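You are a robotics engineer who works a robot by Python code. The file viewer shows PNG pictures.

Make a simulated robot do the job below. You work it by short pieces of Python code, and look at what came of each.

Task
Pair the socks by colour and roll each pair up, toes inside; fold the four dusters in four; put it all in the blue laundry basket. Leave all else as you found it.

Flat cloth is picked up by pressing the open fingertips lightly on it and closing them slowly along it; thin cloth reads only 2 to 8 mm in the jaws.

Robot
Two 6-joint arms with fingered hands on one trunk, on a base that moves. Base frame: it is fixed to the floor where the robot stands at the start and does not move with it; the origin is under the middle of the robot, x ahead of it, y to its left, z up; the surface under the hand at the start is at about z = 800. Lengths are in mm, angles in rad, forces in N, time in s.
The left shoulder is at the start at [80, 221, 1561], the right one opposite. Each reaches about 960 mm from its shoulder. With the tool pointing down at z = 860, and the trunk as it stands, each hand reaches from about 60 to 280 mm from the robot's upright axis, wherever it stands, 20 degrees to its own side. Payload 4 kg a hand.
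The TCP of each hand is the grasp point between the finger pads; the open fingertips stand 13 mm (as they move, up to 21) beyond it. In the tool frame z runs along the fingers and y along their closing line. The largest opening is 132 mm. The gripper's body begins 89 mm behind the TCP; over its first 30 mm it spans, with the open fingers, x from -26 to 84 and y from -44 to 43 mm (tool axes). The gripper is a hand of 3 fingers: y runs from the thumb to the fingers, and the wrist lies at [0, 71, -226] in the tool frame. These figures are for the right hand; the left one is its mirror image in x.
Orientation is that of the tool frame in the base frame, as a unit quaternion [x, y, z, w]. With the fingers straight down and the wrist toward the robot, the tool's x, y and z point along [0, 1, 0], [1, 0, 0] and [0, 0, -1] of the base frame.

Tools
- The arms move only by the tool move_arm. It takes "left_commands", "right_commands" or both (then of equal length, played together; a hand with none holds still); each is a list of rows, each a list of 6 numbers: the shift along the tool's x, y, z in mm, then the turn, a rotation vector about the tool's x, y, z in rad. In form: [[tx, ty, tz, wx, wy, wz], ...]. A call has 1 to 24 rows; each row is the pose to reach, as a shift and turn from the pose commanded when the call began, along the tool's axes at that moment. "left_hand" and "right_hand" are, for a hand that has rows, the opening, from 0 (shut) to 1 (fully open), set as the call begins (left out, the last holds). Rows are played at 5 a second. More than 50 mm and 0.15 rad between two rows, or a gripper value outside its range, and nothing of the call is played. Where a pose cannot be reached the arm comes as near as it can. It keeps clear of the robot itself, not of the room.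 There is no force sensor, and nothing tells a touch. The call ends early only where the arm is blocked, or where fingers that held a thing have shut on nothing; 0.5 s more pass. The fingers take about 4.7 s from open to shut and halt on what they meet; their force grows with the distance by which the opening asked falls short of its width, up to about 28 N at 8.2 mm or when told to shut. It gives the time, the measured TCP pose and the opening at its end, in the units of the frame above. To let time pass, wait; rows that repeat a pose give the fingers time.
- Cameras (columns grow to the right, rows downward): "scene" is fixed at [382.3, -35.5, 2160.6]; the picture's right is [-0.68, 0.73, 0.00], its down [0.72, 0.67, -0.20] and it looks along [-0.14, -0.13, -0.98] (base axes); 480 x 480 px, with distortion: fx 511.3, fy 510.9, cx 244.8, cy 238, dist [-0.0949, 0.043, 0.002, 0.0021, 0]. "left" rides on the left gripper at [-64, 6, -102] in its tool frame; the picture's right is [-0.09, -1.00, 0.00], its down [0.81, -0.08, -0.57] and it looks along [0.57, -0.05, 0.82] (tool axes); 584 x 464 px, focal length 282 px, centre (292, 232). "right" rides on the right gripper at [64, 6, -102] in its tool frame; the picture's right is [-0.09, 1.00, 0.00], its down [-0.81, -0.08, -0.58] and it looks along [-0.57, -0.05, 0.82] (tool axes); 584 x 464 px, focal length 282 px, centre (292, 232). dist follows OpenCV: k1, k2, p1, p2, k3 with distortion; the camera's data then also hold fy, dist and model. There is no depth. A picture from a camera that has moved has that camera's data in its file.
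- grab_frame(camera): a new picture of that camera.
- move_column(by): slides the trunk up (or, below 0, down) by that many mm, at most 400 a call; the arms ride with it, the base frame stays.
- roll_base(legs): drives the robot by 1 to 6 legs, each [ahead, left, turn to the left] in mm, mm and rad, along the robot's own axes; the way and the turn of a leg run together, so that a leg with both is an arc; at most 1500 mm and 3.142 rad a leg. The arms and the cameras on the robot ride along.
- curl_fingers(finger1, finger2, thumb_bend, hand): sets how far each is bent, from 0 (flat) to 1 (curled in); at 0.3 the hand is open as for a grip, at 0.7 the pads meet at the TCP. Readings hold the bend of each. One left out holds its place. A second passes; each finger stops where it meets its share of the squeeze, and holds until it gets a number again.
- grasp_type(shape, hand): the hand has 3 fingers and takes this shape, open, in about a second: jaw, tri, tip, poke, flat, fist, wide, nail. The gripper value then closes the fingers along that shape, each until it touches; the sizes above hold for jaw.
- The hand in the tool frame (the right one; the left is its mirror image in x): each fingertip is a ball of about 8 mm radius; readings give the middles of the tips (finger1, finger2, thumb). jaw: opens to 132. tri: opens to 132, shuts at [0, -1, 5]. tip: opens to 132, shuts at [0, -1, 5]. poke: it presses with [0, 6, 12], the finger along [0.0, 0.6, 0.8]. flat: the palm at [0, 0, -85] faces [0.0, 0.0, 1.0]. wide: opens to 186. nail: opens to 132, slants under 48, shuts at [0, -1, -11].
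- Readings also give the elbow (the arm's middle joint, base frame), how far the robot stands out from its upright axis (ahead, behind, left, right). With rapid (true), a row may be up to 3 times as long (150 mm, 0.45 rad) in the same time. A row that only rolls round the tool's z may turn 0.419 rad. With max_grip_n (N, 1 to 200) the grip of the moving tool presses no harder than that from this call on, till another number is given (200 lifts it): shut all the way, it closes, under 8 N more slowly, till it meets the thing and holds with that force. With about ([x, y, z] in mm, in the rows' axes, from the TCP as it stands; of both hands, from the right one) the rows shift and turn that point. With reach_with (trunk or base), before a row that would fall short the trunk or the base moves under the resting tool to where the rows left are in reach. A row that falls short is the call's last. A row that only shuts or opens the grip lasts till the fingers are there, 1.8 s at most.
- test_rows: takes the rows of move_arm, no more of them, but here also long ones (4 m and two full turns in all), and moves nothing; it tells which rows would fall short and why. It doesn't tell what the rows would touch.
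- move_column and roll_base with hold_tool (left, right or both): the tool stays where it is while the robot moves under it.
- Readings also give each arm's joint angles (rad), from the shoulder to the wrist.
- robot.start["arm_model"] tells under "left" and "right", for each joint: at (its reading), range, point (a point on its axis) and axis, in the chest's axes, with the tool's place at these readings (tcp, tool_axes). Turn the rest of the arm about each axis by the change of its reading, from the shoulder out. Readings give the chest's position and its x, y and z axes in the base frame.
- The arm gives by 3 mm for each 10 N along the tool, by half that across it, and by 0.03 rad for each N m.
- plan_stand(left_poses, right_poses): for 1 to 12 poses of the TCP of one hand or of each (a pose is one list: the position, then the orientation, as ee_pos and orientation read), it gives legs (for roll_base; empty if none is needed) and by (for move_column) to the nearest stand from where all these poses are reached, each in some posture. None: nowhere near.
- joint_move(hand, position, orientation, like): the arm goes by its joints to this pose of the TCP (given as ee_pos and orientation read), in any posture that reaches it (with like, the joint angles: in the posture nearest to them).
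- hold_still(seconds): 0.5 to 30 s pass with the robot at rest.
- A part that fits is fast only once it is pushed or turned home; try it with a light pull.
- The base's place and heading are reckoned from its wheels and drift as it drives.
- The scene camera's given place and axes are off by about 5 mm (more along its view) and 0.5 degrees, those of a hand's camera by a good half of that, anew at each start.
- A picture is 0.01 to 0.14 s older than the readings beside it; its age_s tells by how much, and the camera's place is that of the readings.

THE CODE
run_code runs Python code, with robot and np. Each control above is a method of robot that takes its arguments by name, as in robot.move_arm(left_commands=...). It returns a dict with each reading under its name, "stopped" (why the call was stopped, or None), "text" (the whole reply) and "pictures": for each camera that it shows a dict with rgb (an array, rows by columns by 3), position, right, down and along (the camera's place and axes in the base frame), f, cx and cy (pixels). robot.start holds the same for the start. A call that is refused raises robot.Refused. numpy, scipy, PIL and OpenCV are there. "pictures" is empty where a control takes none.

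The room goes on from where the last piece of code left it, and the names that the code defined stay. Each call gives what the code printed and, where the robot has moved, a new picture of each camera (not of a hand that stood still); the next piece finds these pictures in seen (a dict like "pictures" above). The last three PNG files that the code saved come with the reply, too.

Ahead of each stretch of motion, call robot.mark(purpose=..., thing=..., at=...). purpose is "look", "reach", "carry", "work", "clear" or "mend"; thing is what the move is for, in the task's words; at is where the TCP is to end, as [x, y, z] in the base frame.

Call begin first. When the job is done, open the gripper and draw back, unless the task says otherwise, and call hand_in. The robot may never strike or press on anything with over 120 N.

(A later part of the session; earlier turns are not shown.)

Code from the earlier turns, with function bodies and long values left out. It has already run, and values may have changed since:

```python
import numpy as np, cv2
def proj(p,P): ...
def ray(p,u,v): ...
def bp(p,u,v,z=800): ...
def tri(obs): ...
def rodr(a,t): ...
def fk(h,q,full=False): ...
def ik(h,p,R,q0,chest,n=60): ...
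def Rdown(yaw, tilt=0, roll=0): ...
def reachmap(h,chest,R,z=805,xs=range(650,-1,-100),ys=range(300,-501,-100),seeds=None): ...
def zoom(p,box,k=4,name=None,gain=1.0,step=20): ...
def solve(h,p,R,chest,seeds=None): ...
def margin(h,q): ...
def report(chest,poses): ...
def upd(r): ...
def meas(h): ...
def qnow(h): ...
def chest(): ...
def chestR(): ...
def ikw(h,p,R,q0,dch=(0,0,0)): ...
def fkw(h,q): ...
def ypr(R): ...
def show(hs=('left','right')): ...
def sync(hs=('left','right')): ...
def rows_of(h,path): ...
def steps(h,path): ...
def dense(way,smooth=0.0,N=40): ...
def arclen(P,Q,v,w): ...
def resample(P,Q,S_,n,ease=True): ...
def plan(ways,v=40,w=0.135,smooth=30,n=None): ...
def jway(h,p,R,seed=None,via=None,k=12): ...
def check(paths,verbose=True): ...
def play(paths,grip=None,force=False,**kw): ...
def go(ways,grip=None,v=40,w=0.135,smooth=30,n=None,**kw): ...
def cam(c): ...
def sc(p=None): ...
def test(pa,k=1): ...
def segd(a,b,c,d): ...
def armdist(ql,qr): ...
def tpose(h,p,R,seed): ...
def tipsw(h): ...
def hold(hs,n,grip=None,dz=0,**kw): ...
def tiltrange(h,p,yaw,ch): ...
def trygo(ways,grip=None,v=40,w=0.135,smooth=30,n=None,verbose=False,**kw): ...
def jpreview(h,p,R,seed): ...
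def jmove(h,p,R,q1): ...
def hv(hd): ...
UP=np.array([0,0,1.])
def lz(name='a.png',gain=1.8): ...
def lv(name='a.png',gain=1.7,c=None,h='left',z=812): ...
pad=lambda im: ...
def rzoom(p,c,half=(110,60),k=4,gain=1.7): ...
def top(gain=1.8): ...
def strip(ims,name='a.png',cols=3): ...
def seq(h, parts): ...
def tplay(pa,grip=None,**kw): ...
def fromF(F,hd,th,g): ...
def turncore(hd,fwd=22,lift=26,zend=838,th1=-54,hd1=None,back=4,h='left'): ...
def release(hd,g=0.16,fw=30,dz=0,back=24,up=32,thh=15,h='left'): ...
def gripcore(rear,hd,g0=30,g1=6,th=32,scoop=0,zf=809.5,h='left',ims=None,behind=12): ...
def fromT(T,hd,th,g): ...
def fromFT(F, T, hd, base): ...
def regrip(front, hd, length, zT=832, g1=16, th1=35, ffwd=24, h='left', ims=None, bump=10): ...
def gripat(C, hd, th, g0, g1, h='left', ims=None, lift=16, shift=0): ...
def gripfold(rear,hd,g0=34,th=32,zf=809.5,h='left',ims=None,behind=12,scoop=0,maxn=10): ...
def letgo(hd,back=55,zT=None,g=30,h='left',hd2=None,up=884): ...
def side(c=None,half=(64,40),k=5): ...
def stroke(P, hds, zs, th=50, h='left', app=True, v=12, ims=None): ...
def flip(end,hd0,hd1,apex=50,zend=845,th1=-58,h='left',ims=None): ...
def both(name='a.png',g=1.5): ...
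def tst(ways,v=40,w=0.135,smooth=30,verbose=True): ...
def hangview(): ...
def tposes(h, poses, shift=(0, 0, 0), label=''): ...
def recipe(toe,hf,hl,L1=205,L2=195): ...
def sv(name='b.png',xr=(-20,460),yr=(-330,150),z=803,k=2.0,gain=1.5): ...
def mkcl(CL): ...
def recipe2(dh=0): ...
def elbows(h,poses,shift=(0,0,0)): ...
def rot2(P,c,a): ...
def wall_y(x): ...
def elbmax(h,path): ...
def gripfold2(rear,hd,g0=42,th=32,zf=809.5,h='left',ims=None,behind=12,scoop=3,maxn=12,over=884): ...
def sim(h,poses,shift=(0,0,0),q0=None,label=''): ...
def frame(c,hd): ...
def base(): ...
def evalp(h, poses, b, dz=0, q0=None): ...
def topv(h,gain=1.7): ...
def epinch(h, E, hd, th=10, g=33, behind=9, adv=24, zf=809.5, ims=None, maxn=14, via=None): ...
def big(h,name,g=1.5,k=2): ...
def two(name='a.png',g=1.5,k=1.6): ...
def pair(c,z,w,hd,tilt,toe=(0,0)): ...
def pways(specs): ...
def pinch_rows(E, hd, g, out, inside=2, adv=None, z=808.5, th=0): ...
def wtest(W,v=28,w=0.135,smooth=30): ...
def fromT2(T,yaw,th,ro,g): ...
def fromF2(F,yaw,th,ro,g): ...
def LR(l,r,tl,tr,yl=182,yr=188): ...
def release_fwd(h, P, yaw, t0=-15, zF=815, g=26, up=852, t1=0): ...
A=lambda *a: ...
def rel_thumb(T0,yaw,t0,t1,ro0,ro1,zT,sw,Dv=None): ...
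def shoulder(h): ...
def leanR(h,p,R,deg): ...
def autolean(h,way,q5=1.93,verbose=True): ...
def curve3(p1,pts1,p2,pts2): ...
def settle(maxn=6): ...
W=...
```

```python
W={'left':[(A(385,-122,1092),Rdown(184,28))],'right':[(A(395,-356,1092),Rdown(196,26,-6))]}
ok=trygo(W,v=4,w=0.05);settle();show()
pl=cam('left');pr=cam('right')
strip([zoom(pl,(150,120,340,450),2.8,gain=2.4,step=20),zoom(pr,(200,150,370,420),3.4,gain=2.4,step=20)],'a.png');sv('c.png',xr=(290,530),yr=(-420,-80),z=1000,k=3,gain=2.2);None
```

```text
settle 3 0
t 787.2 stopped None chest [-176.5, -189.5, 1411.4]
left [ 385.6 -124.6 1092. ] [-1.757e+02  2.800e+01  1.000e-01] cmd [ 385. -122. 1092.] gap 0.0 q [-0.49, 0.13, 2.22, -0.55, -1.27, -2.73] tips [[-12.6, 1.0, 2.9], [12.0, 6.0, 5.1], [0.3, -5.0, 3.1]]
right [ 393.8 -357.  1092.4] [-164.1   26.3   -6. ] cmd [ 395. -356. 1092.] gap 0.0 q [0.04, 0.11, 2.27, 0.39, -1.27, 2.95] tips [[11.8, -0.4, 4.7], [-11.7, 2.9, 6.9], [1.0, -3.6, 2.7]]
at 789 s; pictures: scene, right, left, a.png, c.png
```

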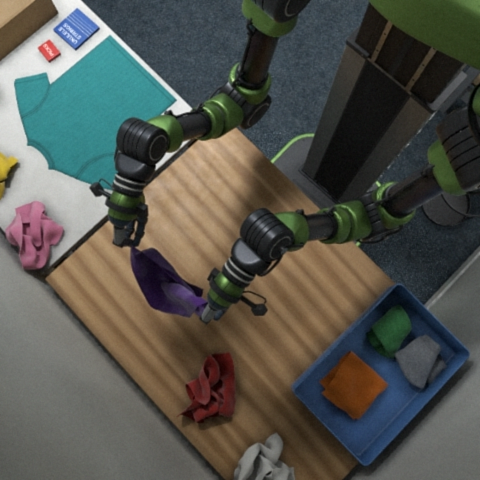

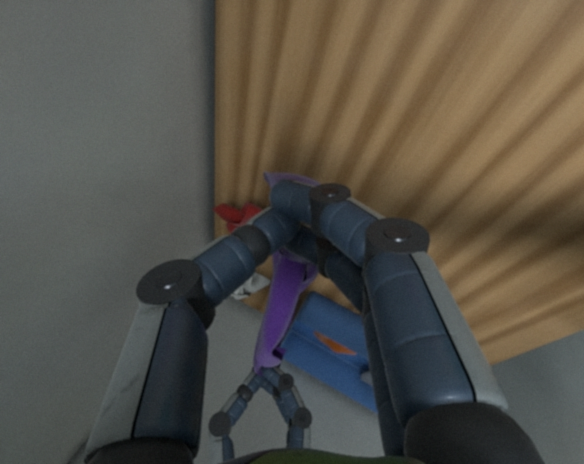

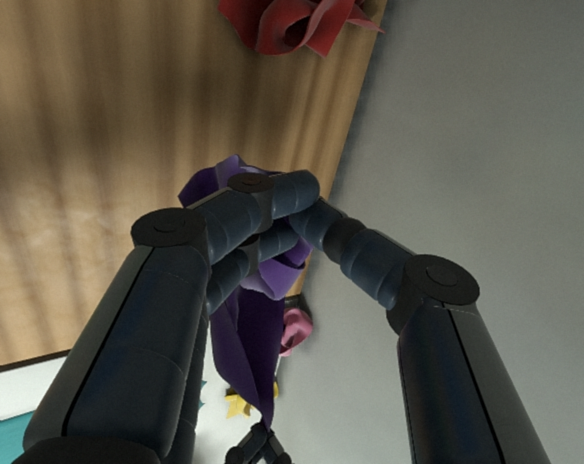

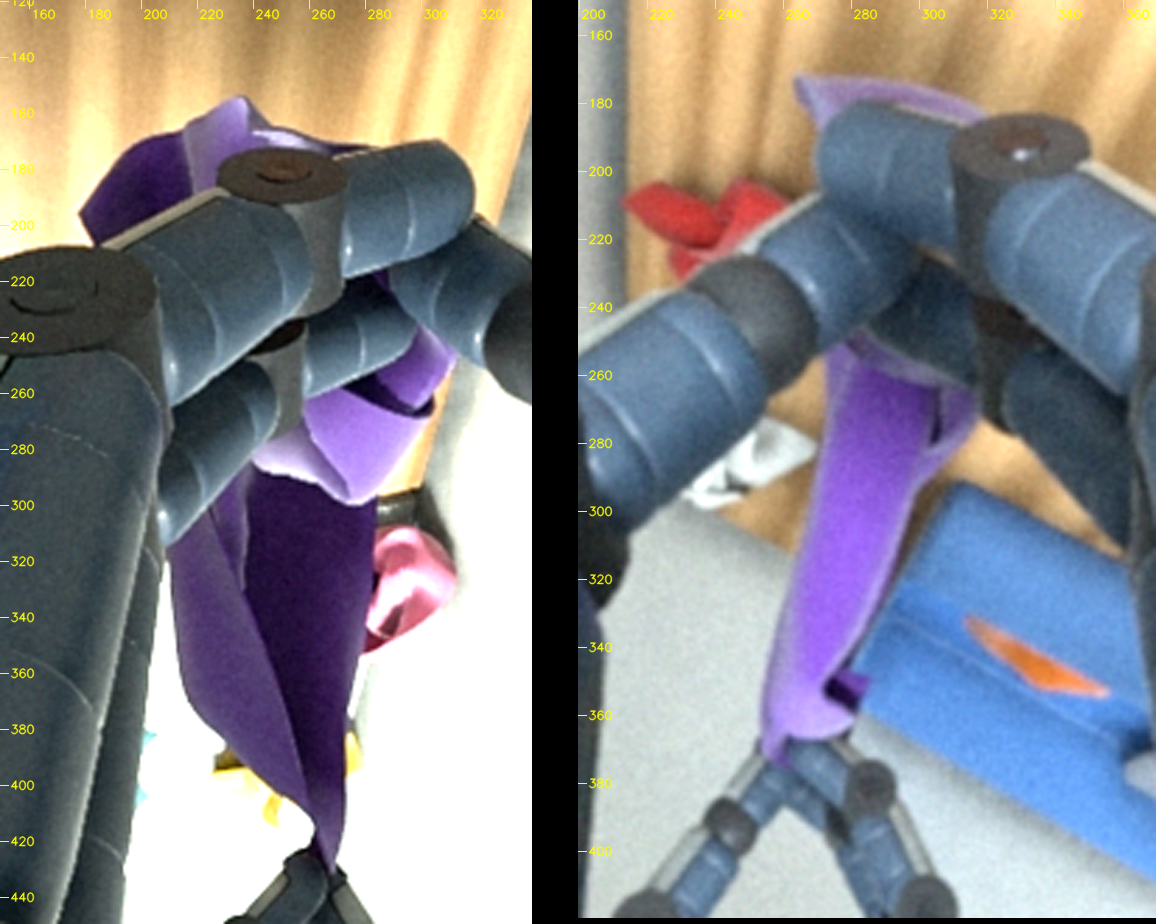

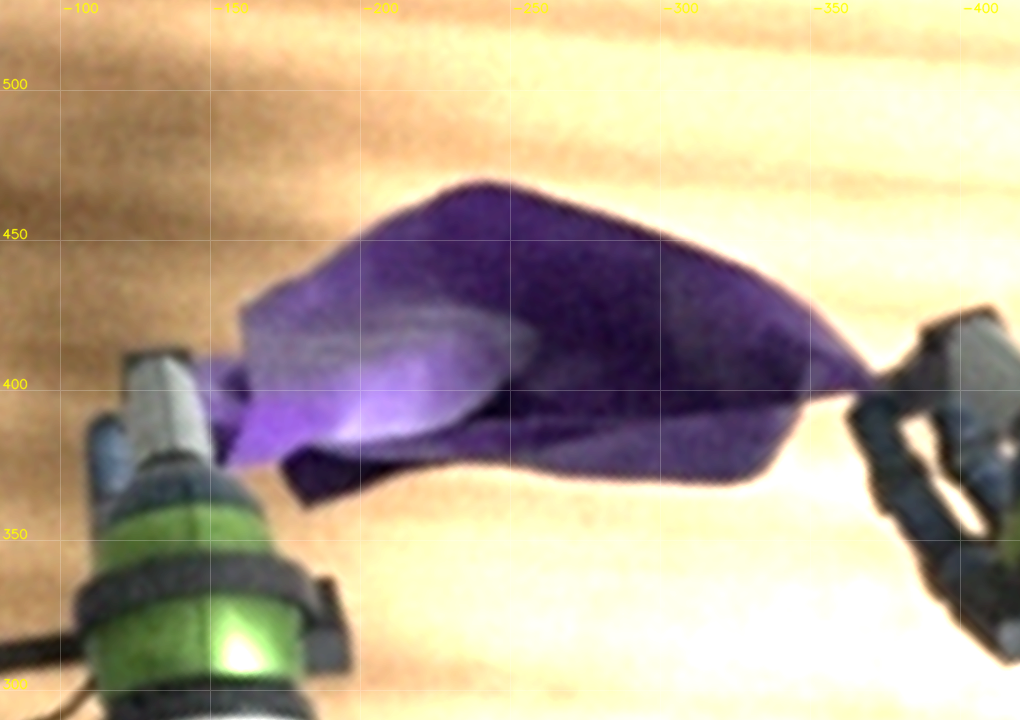

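```python
W={'left':[(A(385,-88,1080),Rdown(184,26,12))],'right':[(A(395,-388,1080),Rdown(196,24,-16))]}
ok=trygo(W,v=6,w=0.06);settle();show()
pl=cam('left');pr=cam('right')
strip([zoom(pl,(130,100,360,450),2.6,gain=2.4,step=20),zoom(pr,(180,100,390,420),2.8,gain=2.4,step=20)],'a.png');sv('c.png',xr=(290,530),yr=(-440,-60),z=1000,k=2.8,gain=2.2);None
```

```text
settle 3 0
t 790.6 stopped None chest [-176.4, -189.3, 1411.4]
left [ 385.   -90.  1079.9] [-175.8   25.9   12. ] cmd [ 385.  -88. 1080.] gap 0.0 q [-0.26, 0.05, 2.29, -0.16, -1.18, -2.81] tips [[-12.6, 1.0, 2.9], [12.0, 6.0, 5.1], [0.3, -5.0, 3.1]]
right [ 394.6 -388.4 1079.7] [-163.9   24.   -16. ] cmd [ 395. -388. 1080.] gap 0.0 q [0.21, 0.15, 2.16, 0.67, -1.35, 2.89] tips [[11.8, -0.4, 4.7], [-11.7, 2.9, 6.9], [1.0, -3.6, 2.7]]
at 791 s; pictures: scene, right, left, a.png, c.png
```

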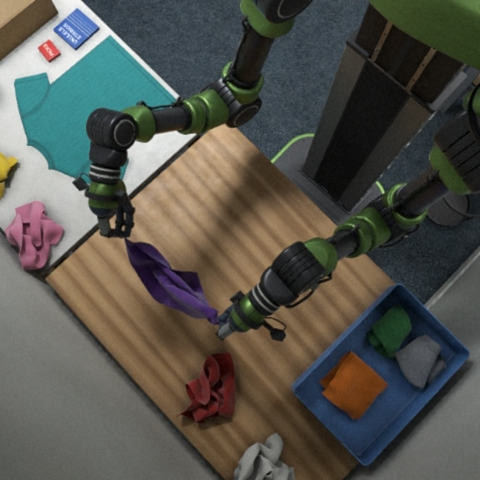

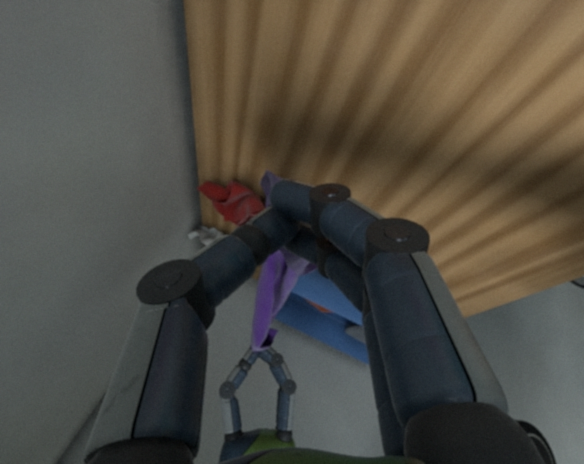

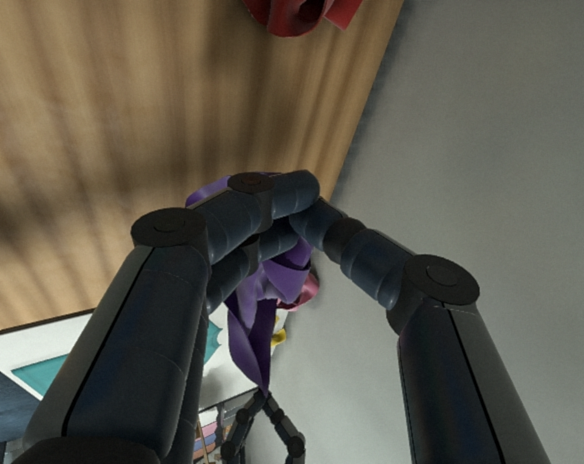

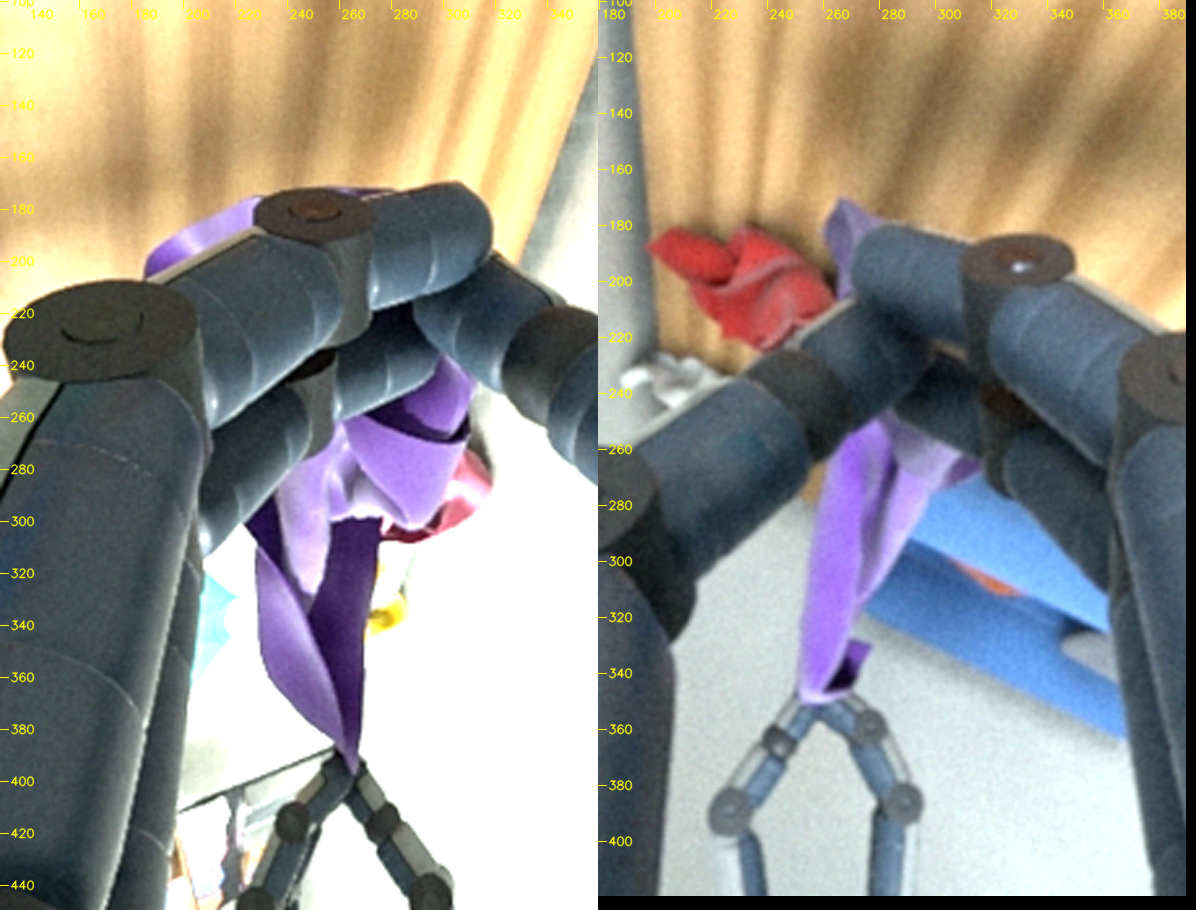

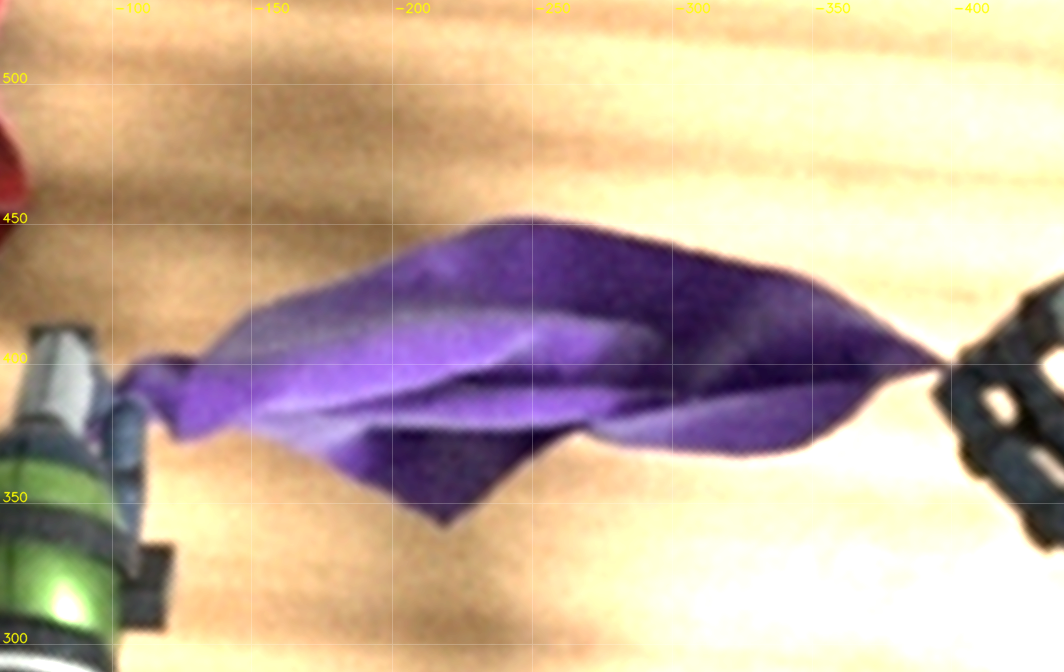

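```python
robot.mark(purpose='work',thing='purple duster: lay it out',at=[235,-95,830])
W={'left':[(A(405,-90,990),Rdown(184,22,12)),(A(370,-90,925),Rdown(184,18,12)),(A(295,-90,865),Rdown(184,16,12)),(A(240,-90,830),Rdown(184,14,12))],
   'right':[(A(412,-408,990),Rdown(198,20,-16)),(A(378,-410,925),Rdown(198,14,-16)),(A(303,-411,865),Rdown(198,10,-16)),(A(248,-412,828),Rdown(198,6,-16))]}
if wtest(W,v=20):
    ok=trygo(W,v=20);show();two('a.png',g=1.9);sv('c.png',xr=(170,480),yr=(-440,-60),z=810,k=2.8,gain=2.0)
```

```text
left n 18 err 0.3@0 margin 0.19 dq 0.05 step 19 0.018 zmin 830 wrist xmax 250 ymax -52 zmin 1027 qend [-0.37, -0.41, 2.01, -0.33, -0.69, -2.49]
right n 18 err 0.3@0 margin 0.14 dq 0.05 step 19 0.028 zmin 828 wrist xmax 294 ymax -492 zmin 1036 qend [0.31, -0.23, 1.91, 0.7, -1.18, 2.5]
    ['every row is in reach'] (275, array([-204.,   75., 1052.]))
t 795.4 stopped None chest [-177.9, -189.1, 1411.4]
left [240.6 -91.2 830.4] [-175.8   13.9   11.8] cmd [240. -90. 830.] gap 0.0 q [-0.38, -0.41, 2.02, -0.34, -0.7, -2.48] tips [[-12.6, 1.0, 2.9], [12.0, 6.0, 5.1], [0.3, -5.0, 3.1]]
right [ 246.9 -412.8  827.7] [-162.2    5.9  -16.1] cmd [ 248. -412.  828.] gap 0.0 q [0.31, -0.24, 1.92, 0.7, -1.18, 2.5] tips [[11.8, -0.4, 4.7], [-11.7, 2.9, 6.9], [1.0, -3.6, 2.7]]
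at 795 s; pictures: scene, right, left, a.png, c.png
```

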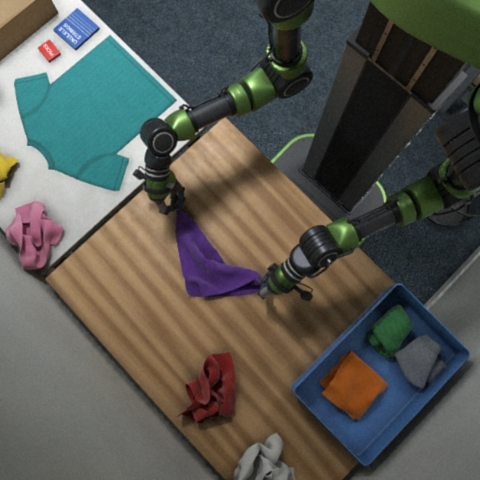

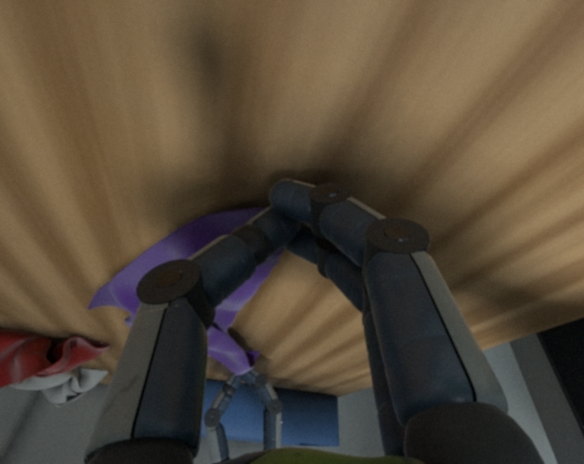

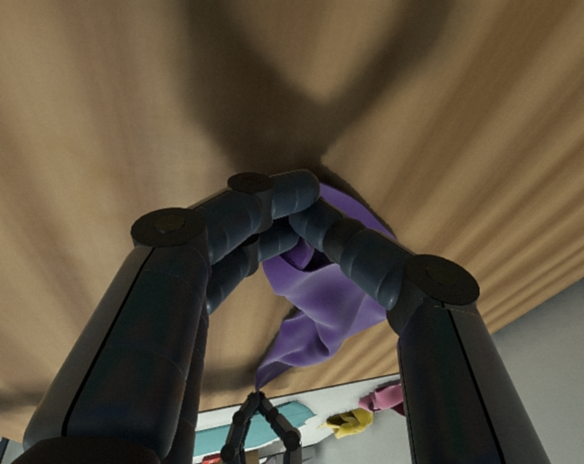

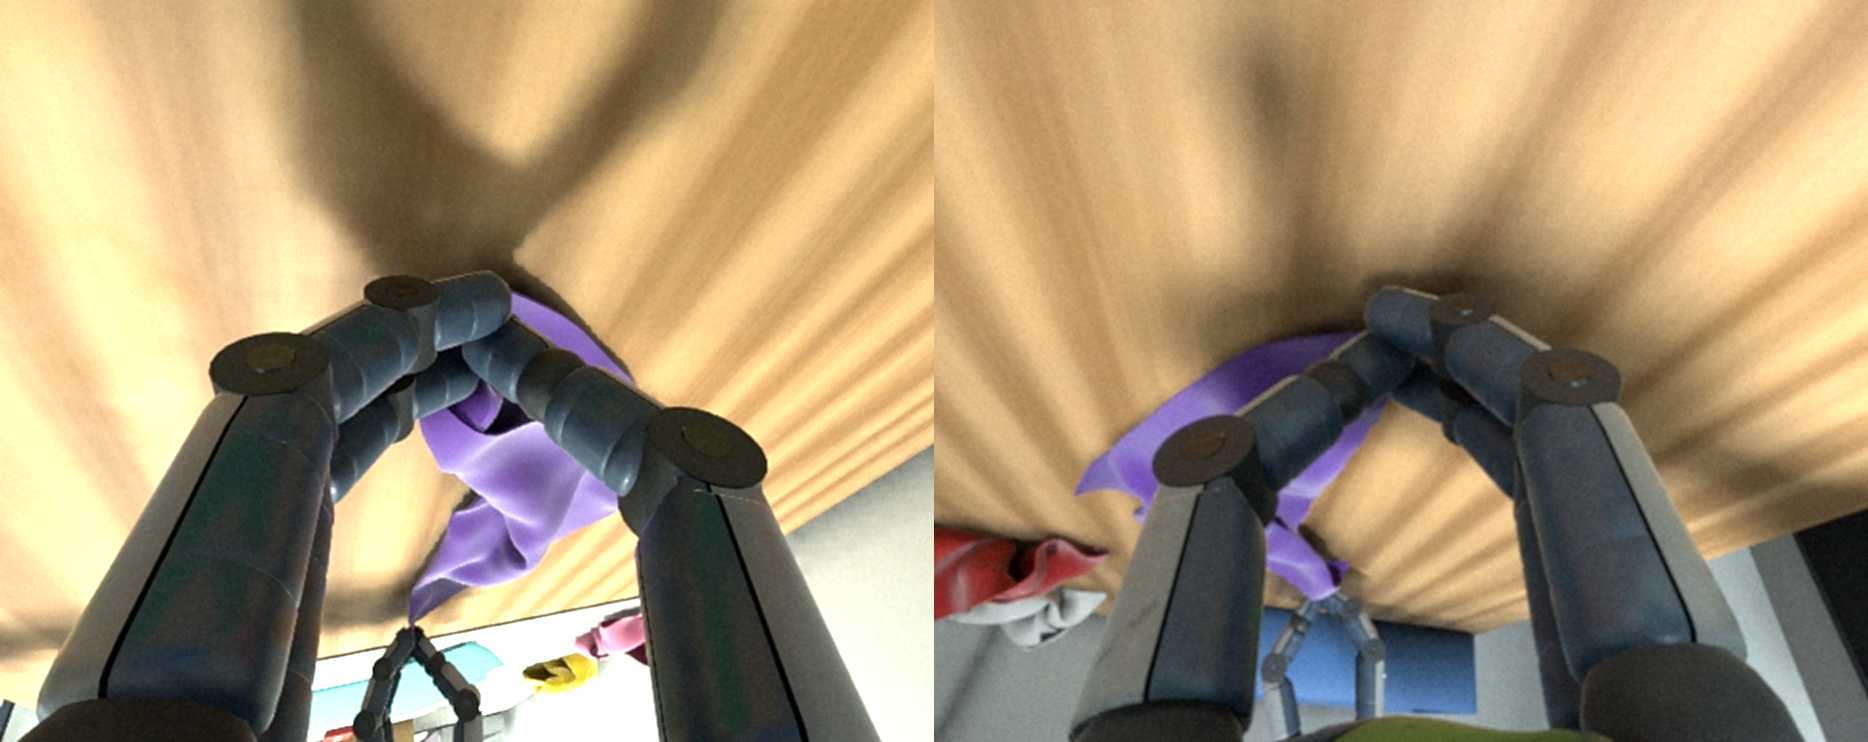

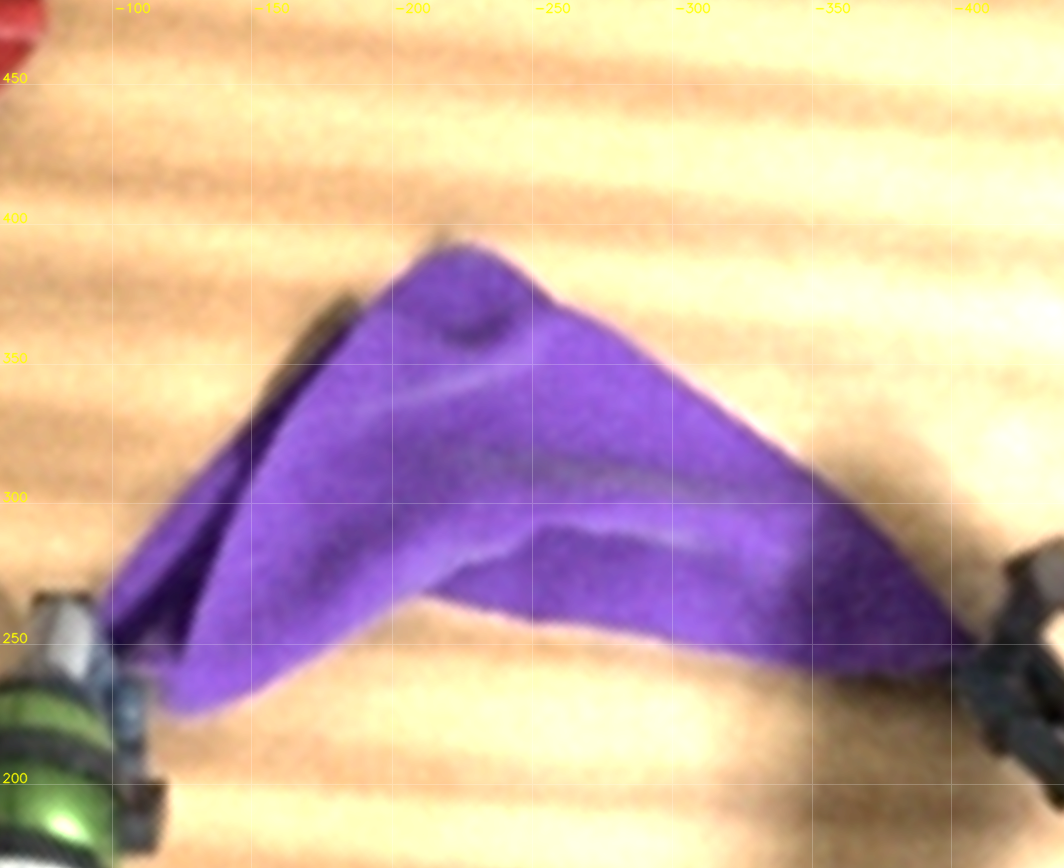

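```python
robot.mark(purpose='clear',thing='purple duster',at=[250,-428,850])
rows=[(A(248,-414,823),Rdown(198,4,-14)),(A(248,-416,821),Rdown(198,2,-12)),(A(249,-421,823),Rdown(198,0,-10)),(A(251,-427,834),Rdown(200,0,-8))]
ok=tplay({'right':rows},{'right':34/132})
robot.mark(purpose='reach',thing='purple duster, top corner',at=[388,-228,866])
ok=ok and trygo({'right':[(A(275,-410,868),Rdown(206,0,-4)),(A(385,-232,868),Rdown(220,-12,0))]},v=26,smooth=30,verbose=True)
show(['right']);lv('a.png',h='right',z=812,gain=2.0);big('left','b.png',g=1.8,k=1.6)
```

```text
right n 11 err 0.3@10 margin 0.23 dq 0.09 step 25 0.073 zmin 845 wrist xmax 368 ymax -246 zmin 1069 qend [-0.34, 0.32, 1.46, 0.18, -1.33, 2.77]
t 799.7 stopped None chest [-177.1, -188.5, 1411.4]
right [ 384.1 -232.3  868.2] [-1.401e+02 -1.210e+01  1.000e-01] cmd [ 385. -232.  868.] gap 34.0 q [-0.34, 0.31, 1.48, 0.17, -1.33, 2.78] tips [[11.7, 25.7, 4.8], [-11.8, 24.9, 4.8], [0.0, -26.3, 3.1]]
at 800 s; pictures: scene, right, a.png, b.png
```

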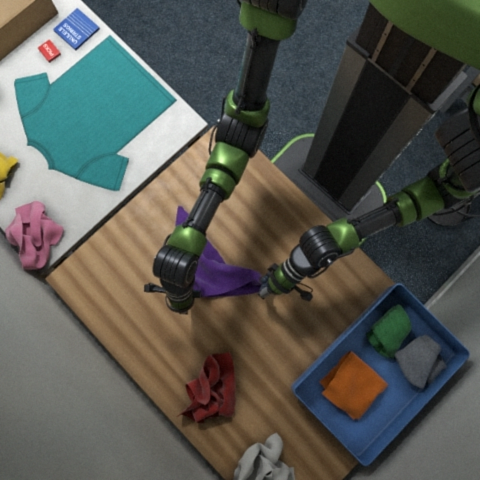

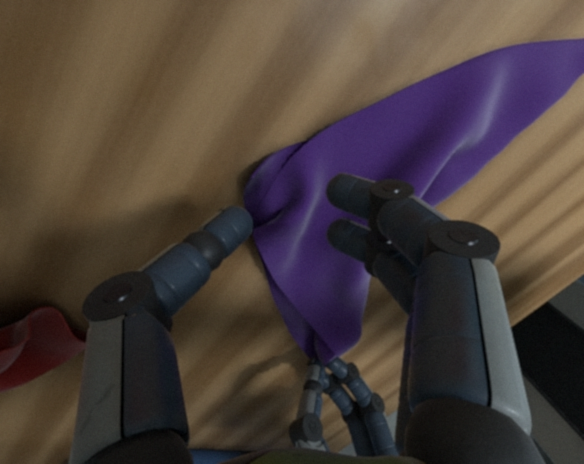

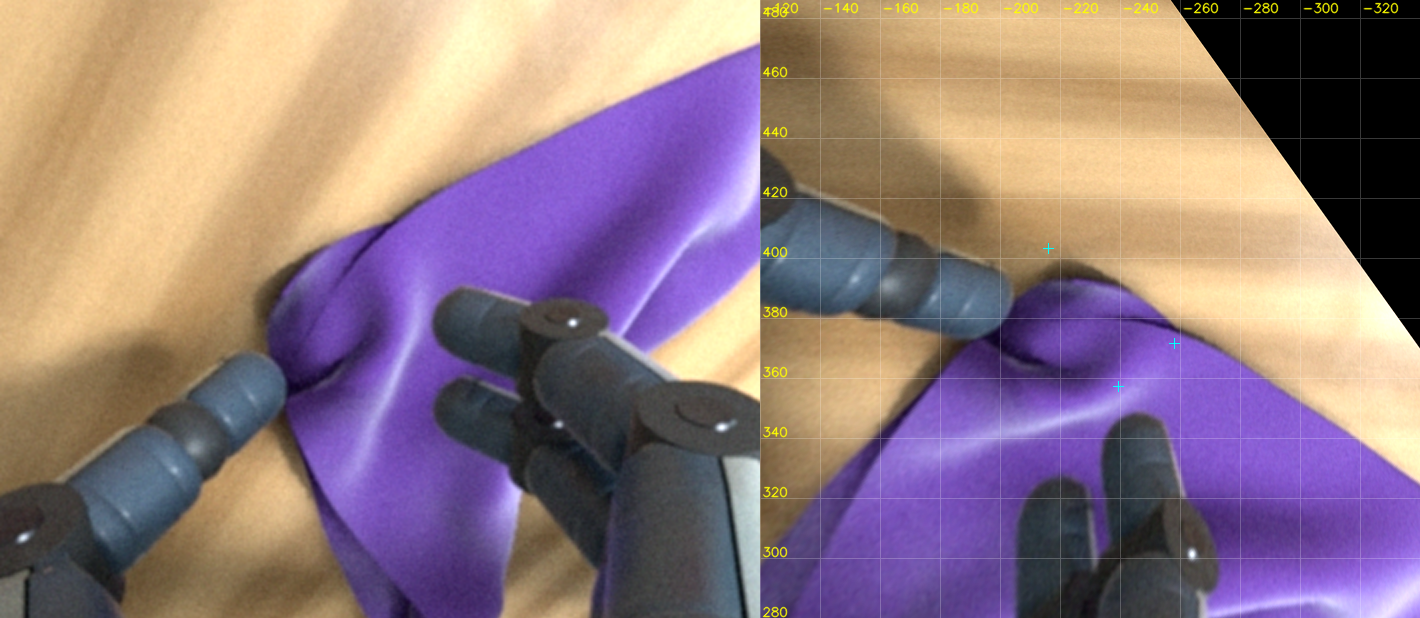

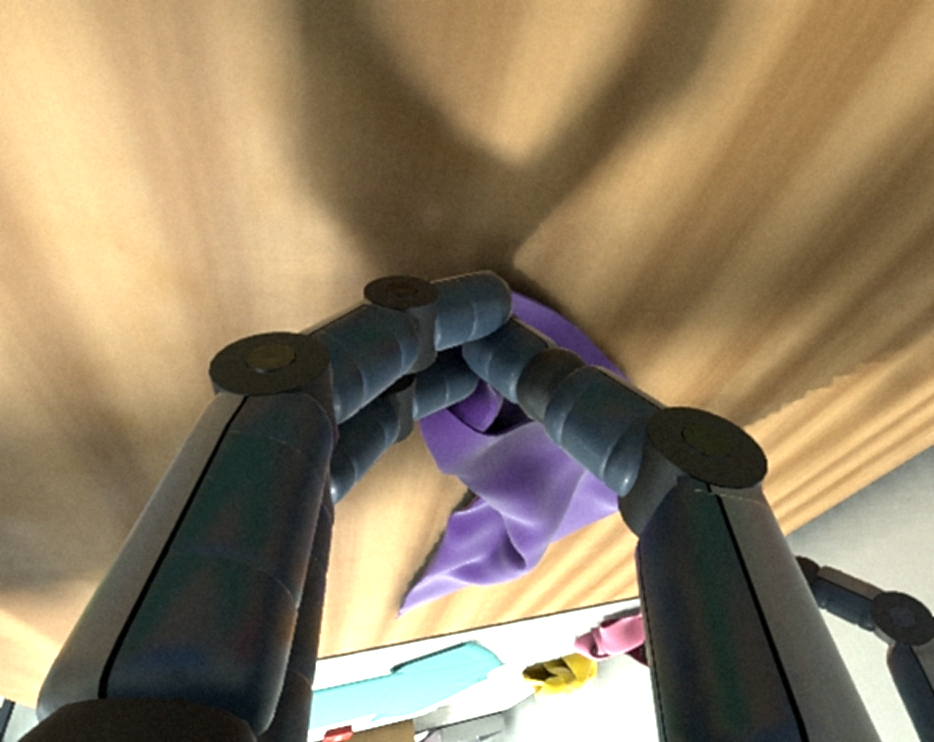

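```python
pr=cam('right');
im=np.mean([cam('right')['rgb'].astype(float) for i in range(6)],0);p2=dict(pr);p2['rgb']=im
a=zoom(p2,(225,110,365,370),3.6,gain=2.3,step=20);b=zoom(p2,(230,125,330,250),7.5,gain=2.6,step=10)
strip([a,b],'a.png')
im=np.mean([cam('scene')['rgb'].astype(float) for i in range(6)],0);p3=sc();p3['rgb']=im.astype(np.uint8)
```

```text
at 800 s; pictures: a.png
```

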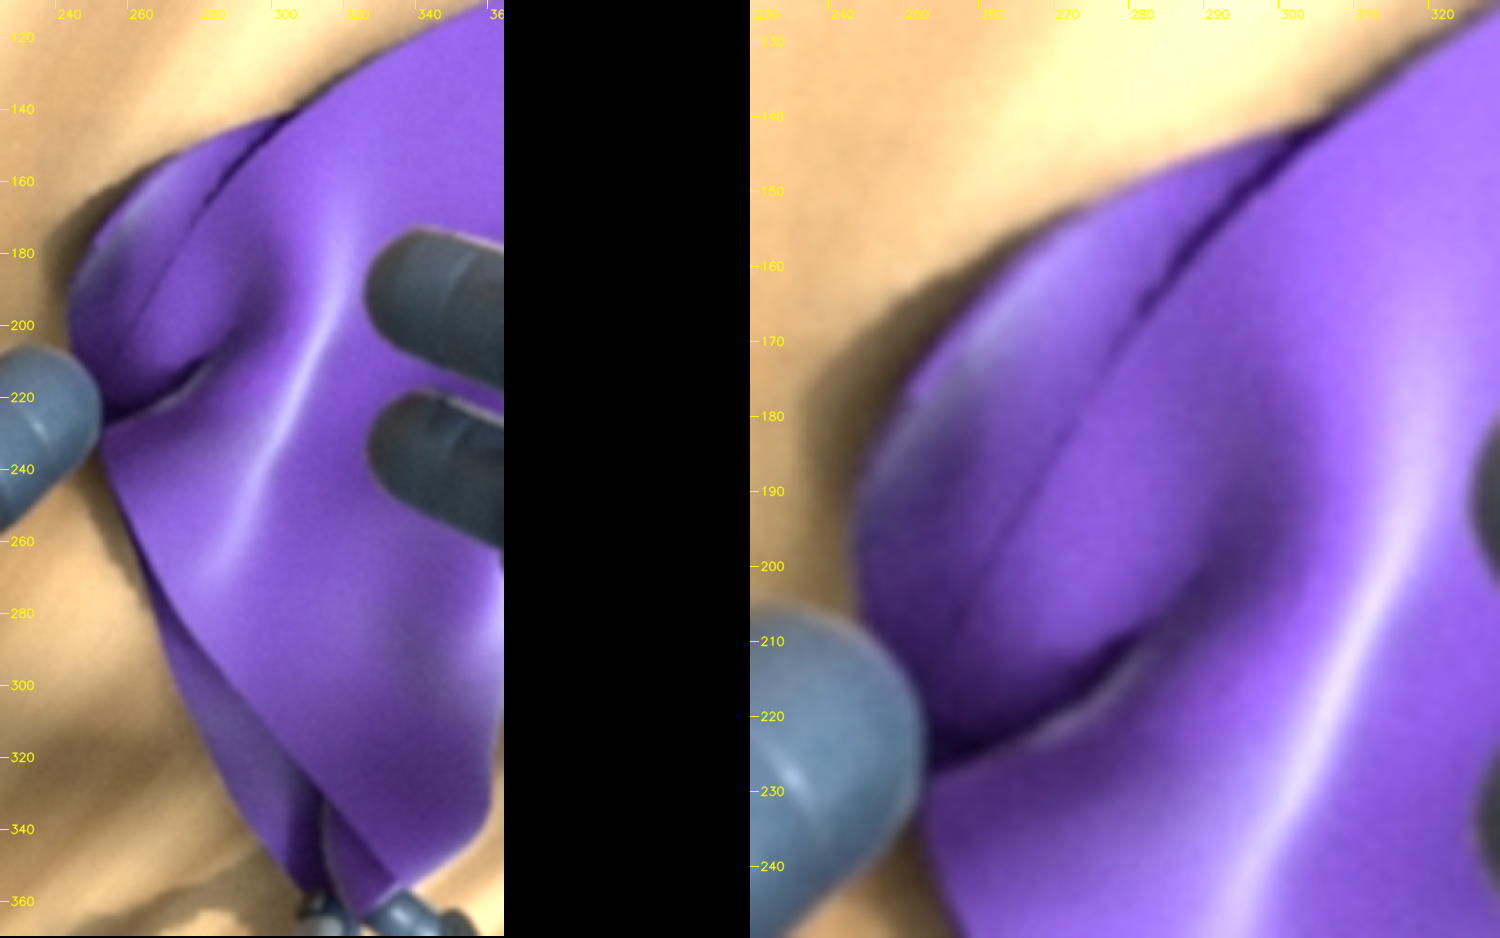

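```python
robot.mark(purpose='reach',thing='purple duster, top corner',at=[356,-211,826])
yw,tl,ro=228,-24,0;Y=hv(yw)
Ts=A(381,-184.5,811);p0,R0=fromT2(Ts,yw,tl,ro,32)
rows=[fromT2(Ts+Y*d+UP*dz,yw,tl,ro,max(3,32-5.6*(i+1))) for i,(d,dz) in enumerate([(8,0),(16,1),(22,2.5),(27,4.5),(31,6),(33,7)])]
ok=trygo({'right':[(p0+A(0,0,22),R0),(p0,R0)]},grip={'right':32/132},v=14,smooth=12)
pr2=cam('right');print(tri([(pr,253,228),(pr2,253,228)])[0]);lv('a.png',h='right',z=815,gain=2.2);None
```

```text
[ 366.10690099 -184.95568418  799.64709416]
at 801 s; pictures: scene, right, a.png
```

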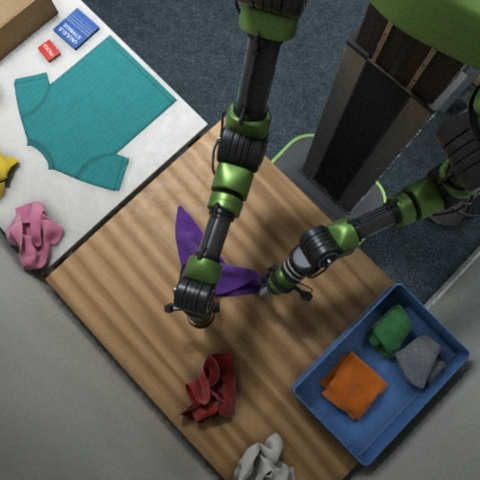

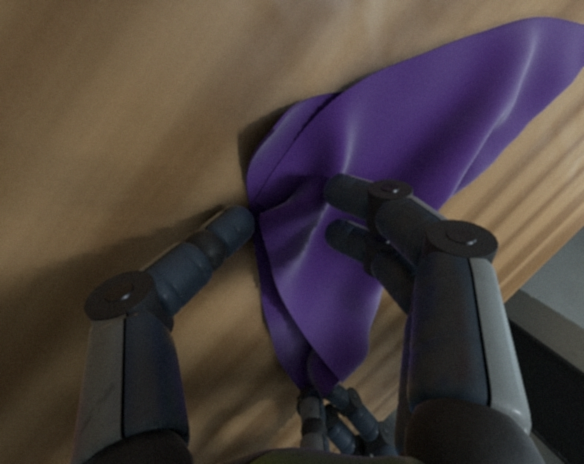

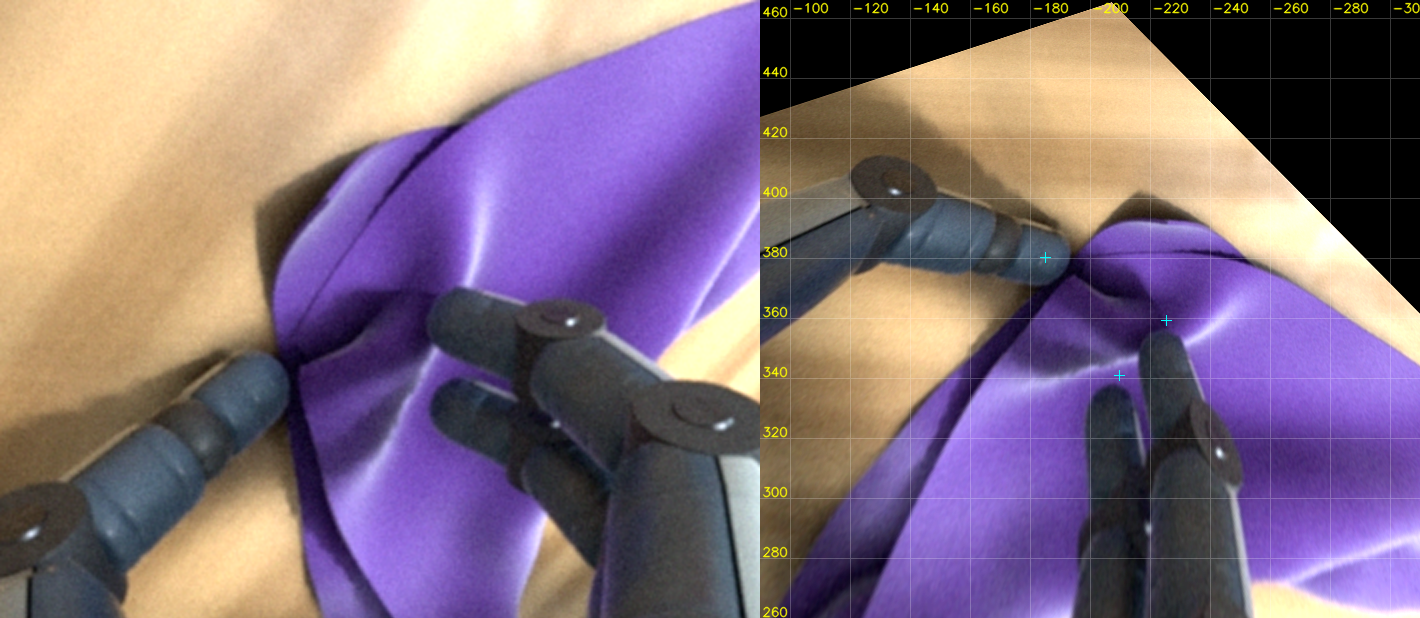

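```python
print(tri([(pr,253,228),(pr2,261,212)]))
rows=[fromT2(Ts+Y*d+UP*dz+hv(yw-90)*min(3,d/4),yw,tl,ro,max(3,32-5.6*(i+1))) for i,(d,dz) in enumerate([(8,0),(16,0.5),(22,2),(27,4),(31,6),(33,7)])]
ok=tplay({'right':rows+[rows[-1]]},{'right':0},max_grip_n=16)
ims=[topv('right',2.2)];show(['right'])
if ok:
    robot.mark(purpose='work',thing='purple duster: spread it',at=[345,-235,880])
    ok=trygo({'right':[(A(354,-214,850),Rdown(228,-20)),(A(345,-235,882),Rdown(224,-10))]},v=14)
ims.append(topv('right',2.2));ims.append(zoom(cam('left'),(300,180,560,380),2,gain=2,step=0));strip(ims,'a.png');show(['right'])
```

```text
(array([ 374.65116886, -195.36058591,  815.01092702]), [array([0.2, 0.5]), array([-0.4, -0.8])])
t 803.5 stopped None chest [-177.0, -188.2, 1411.4]
right [ 351.  -213.2  826. ] [-132.3  -24.3   -0. ] cmd [ 351.4 -212.9  825.9] gap 0.0 q [-0.44, 0.38, 1.26, 0.11, -1.38, 2.74] tips [[12.0, 1.4, 4.7], [-12.2, 4.9, 5.7], [0.0, -5.6, 3.7]]
t 805.4 stopped None chest [-177.1, -188.4, 1411.4]
right [ 344.7 -235.   881.9] [-136.1  -10.1    0.2] cmd [ 345. -235.  882.] gap 0.0 q [-0.36, 0.2, 1.68, 0.2, -1.39, 2.74] tips [[12.4, 0.1, 5.3], [-12.2, 4.9, 5.7], [-0.5, -3.7, 3.7]]
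at 805 s; pictures: scene, right, a.png
```

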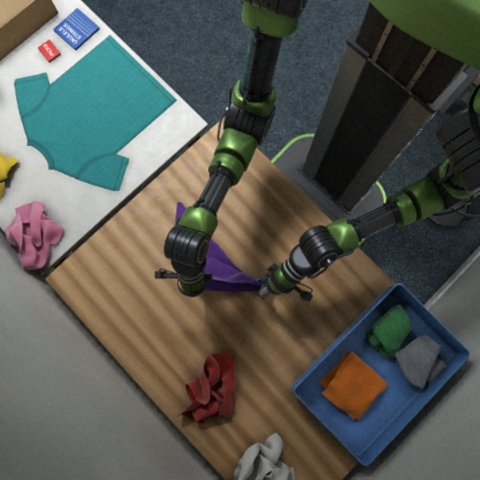

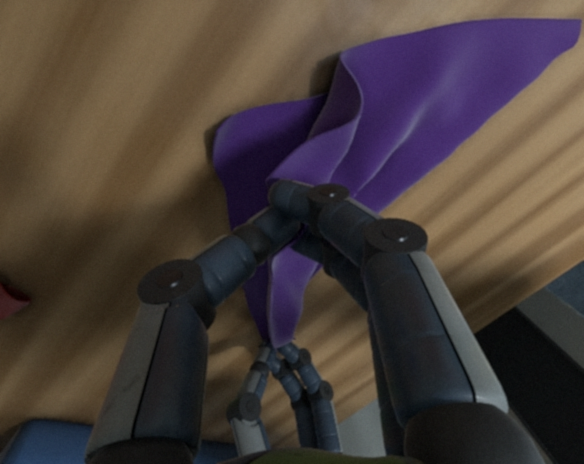

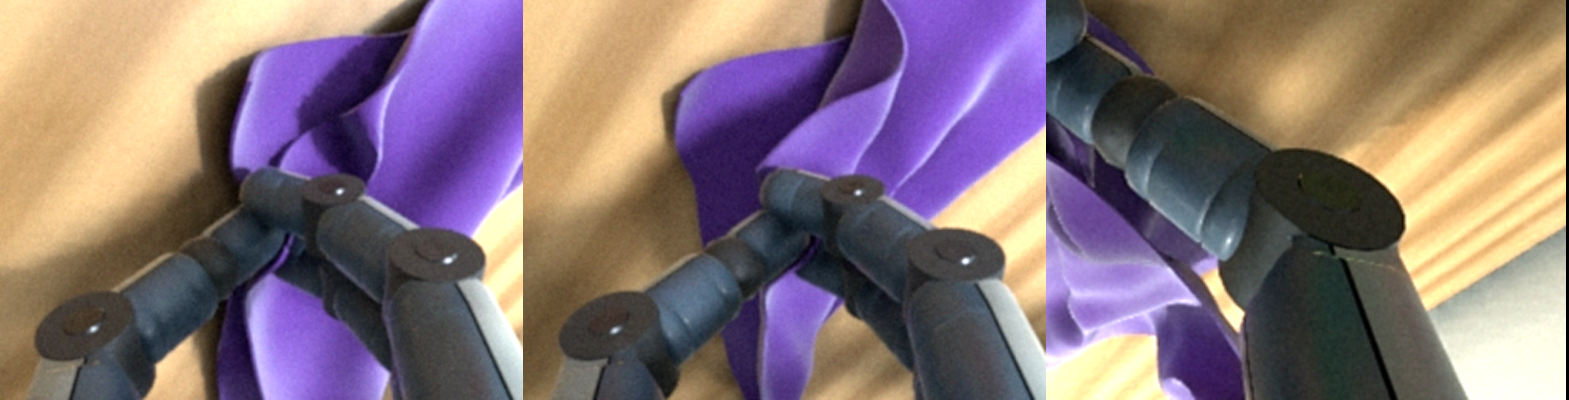

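```python
W={'left':autolean('left',[(A(255,-108,915),Rdown(184,14,6)),(A(310,-130,1015),Rdown(186,20,2)),(A(385,-138,1092),Rdown(186,28))]),
   'right':autolean('right',[(A(312,-288,935),Rdown(212,2)),(A(332,-324,1018),Rdown(202,16)),(A(392,-336,1092),Rdown(197,26,-4))])}
ok=trygo(W,v=20);settle();show()
pl=cam('left');pr=cam('right')
strip([zoom(pl,(130,60,380,460),2.3,gain=2.4,step=20),zoom(pr,(170,60,420,460),2.3,gain=2.4,step=20)],'a.png');sv('c.png',xr=(290,530),yr=(-420,-80),z=1000,k=3,gain=2.2);None
```

```text
left leans [0, 0, 0] [[-176.0, 14.0, 6.0], [-174.0, 20.0, 2.0], [-174.0, 28.0, 0.0]]
right leans [0, 0, 0] [[-148.0, 2.0, 0.0], [-158.0, 16.0, 0.0], [-163.0, 26.0, -4.0]]
settle 2 0
t 809.6 stopped None chest [-176.6, -189.4, 1411.4]
left [ 385.4 -139.9 1092.2] [-1.74e+02  2.81e+01 -1.00e-01] cmd [ 385. -138. 1092.] gap 0.0 q [-0.54, 0.15, 2.19, -0.62, -1.3, -2.68] tips [[-12.6, 1.0, 2.9], [12.0, 6.0, 5.1], [0.3, -5.0, 3.1]]
right [ 391.7 -337.  1092.1] [-163.1   26.1   -4. ] cmd [ 392. -336. 1092.] gap 0.0 q [-0.04, 0.1, 2.28, 0.31, -1.26, 2.98] tips [[12.4, 0.1, 5.3], [-12.2, 4.9, 5.7], [-0.5, -2.4, 3.8]]
at 811 s; pictures: scene, right, left, a.png, c.png
```

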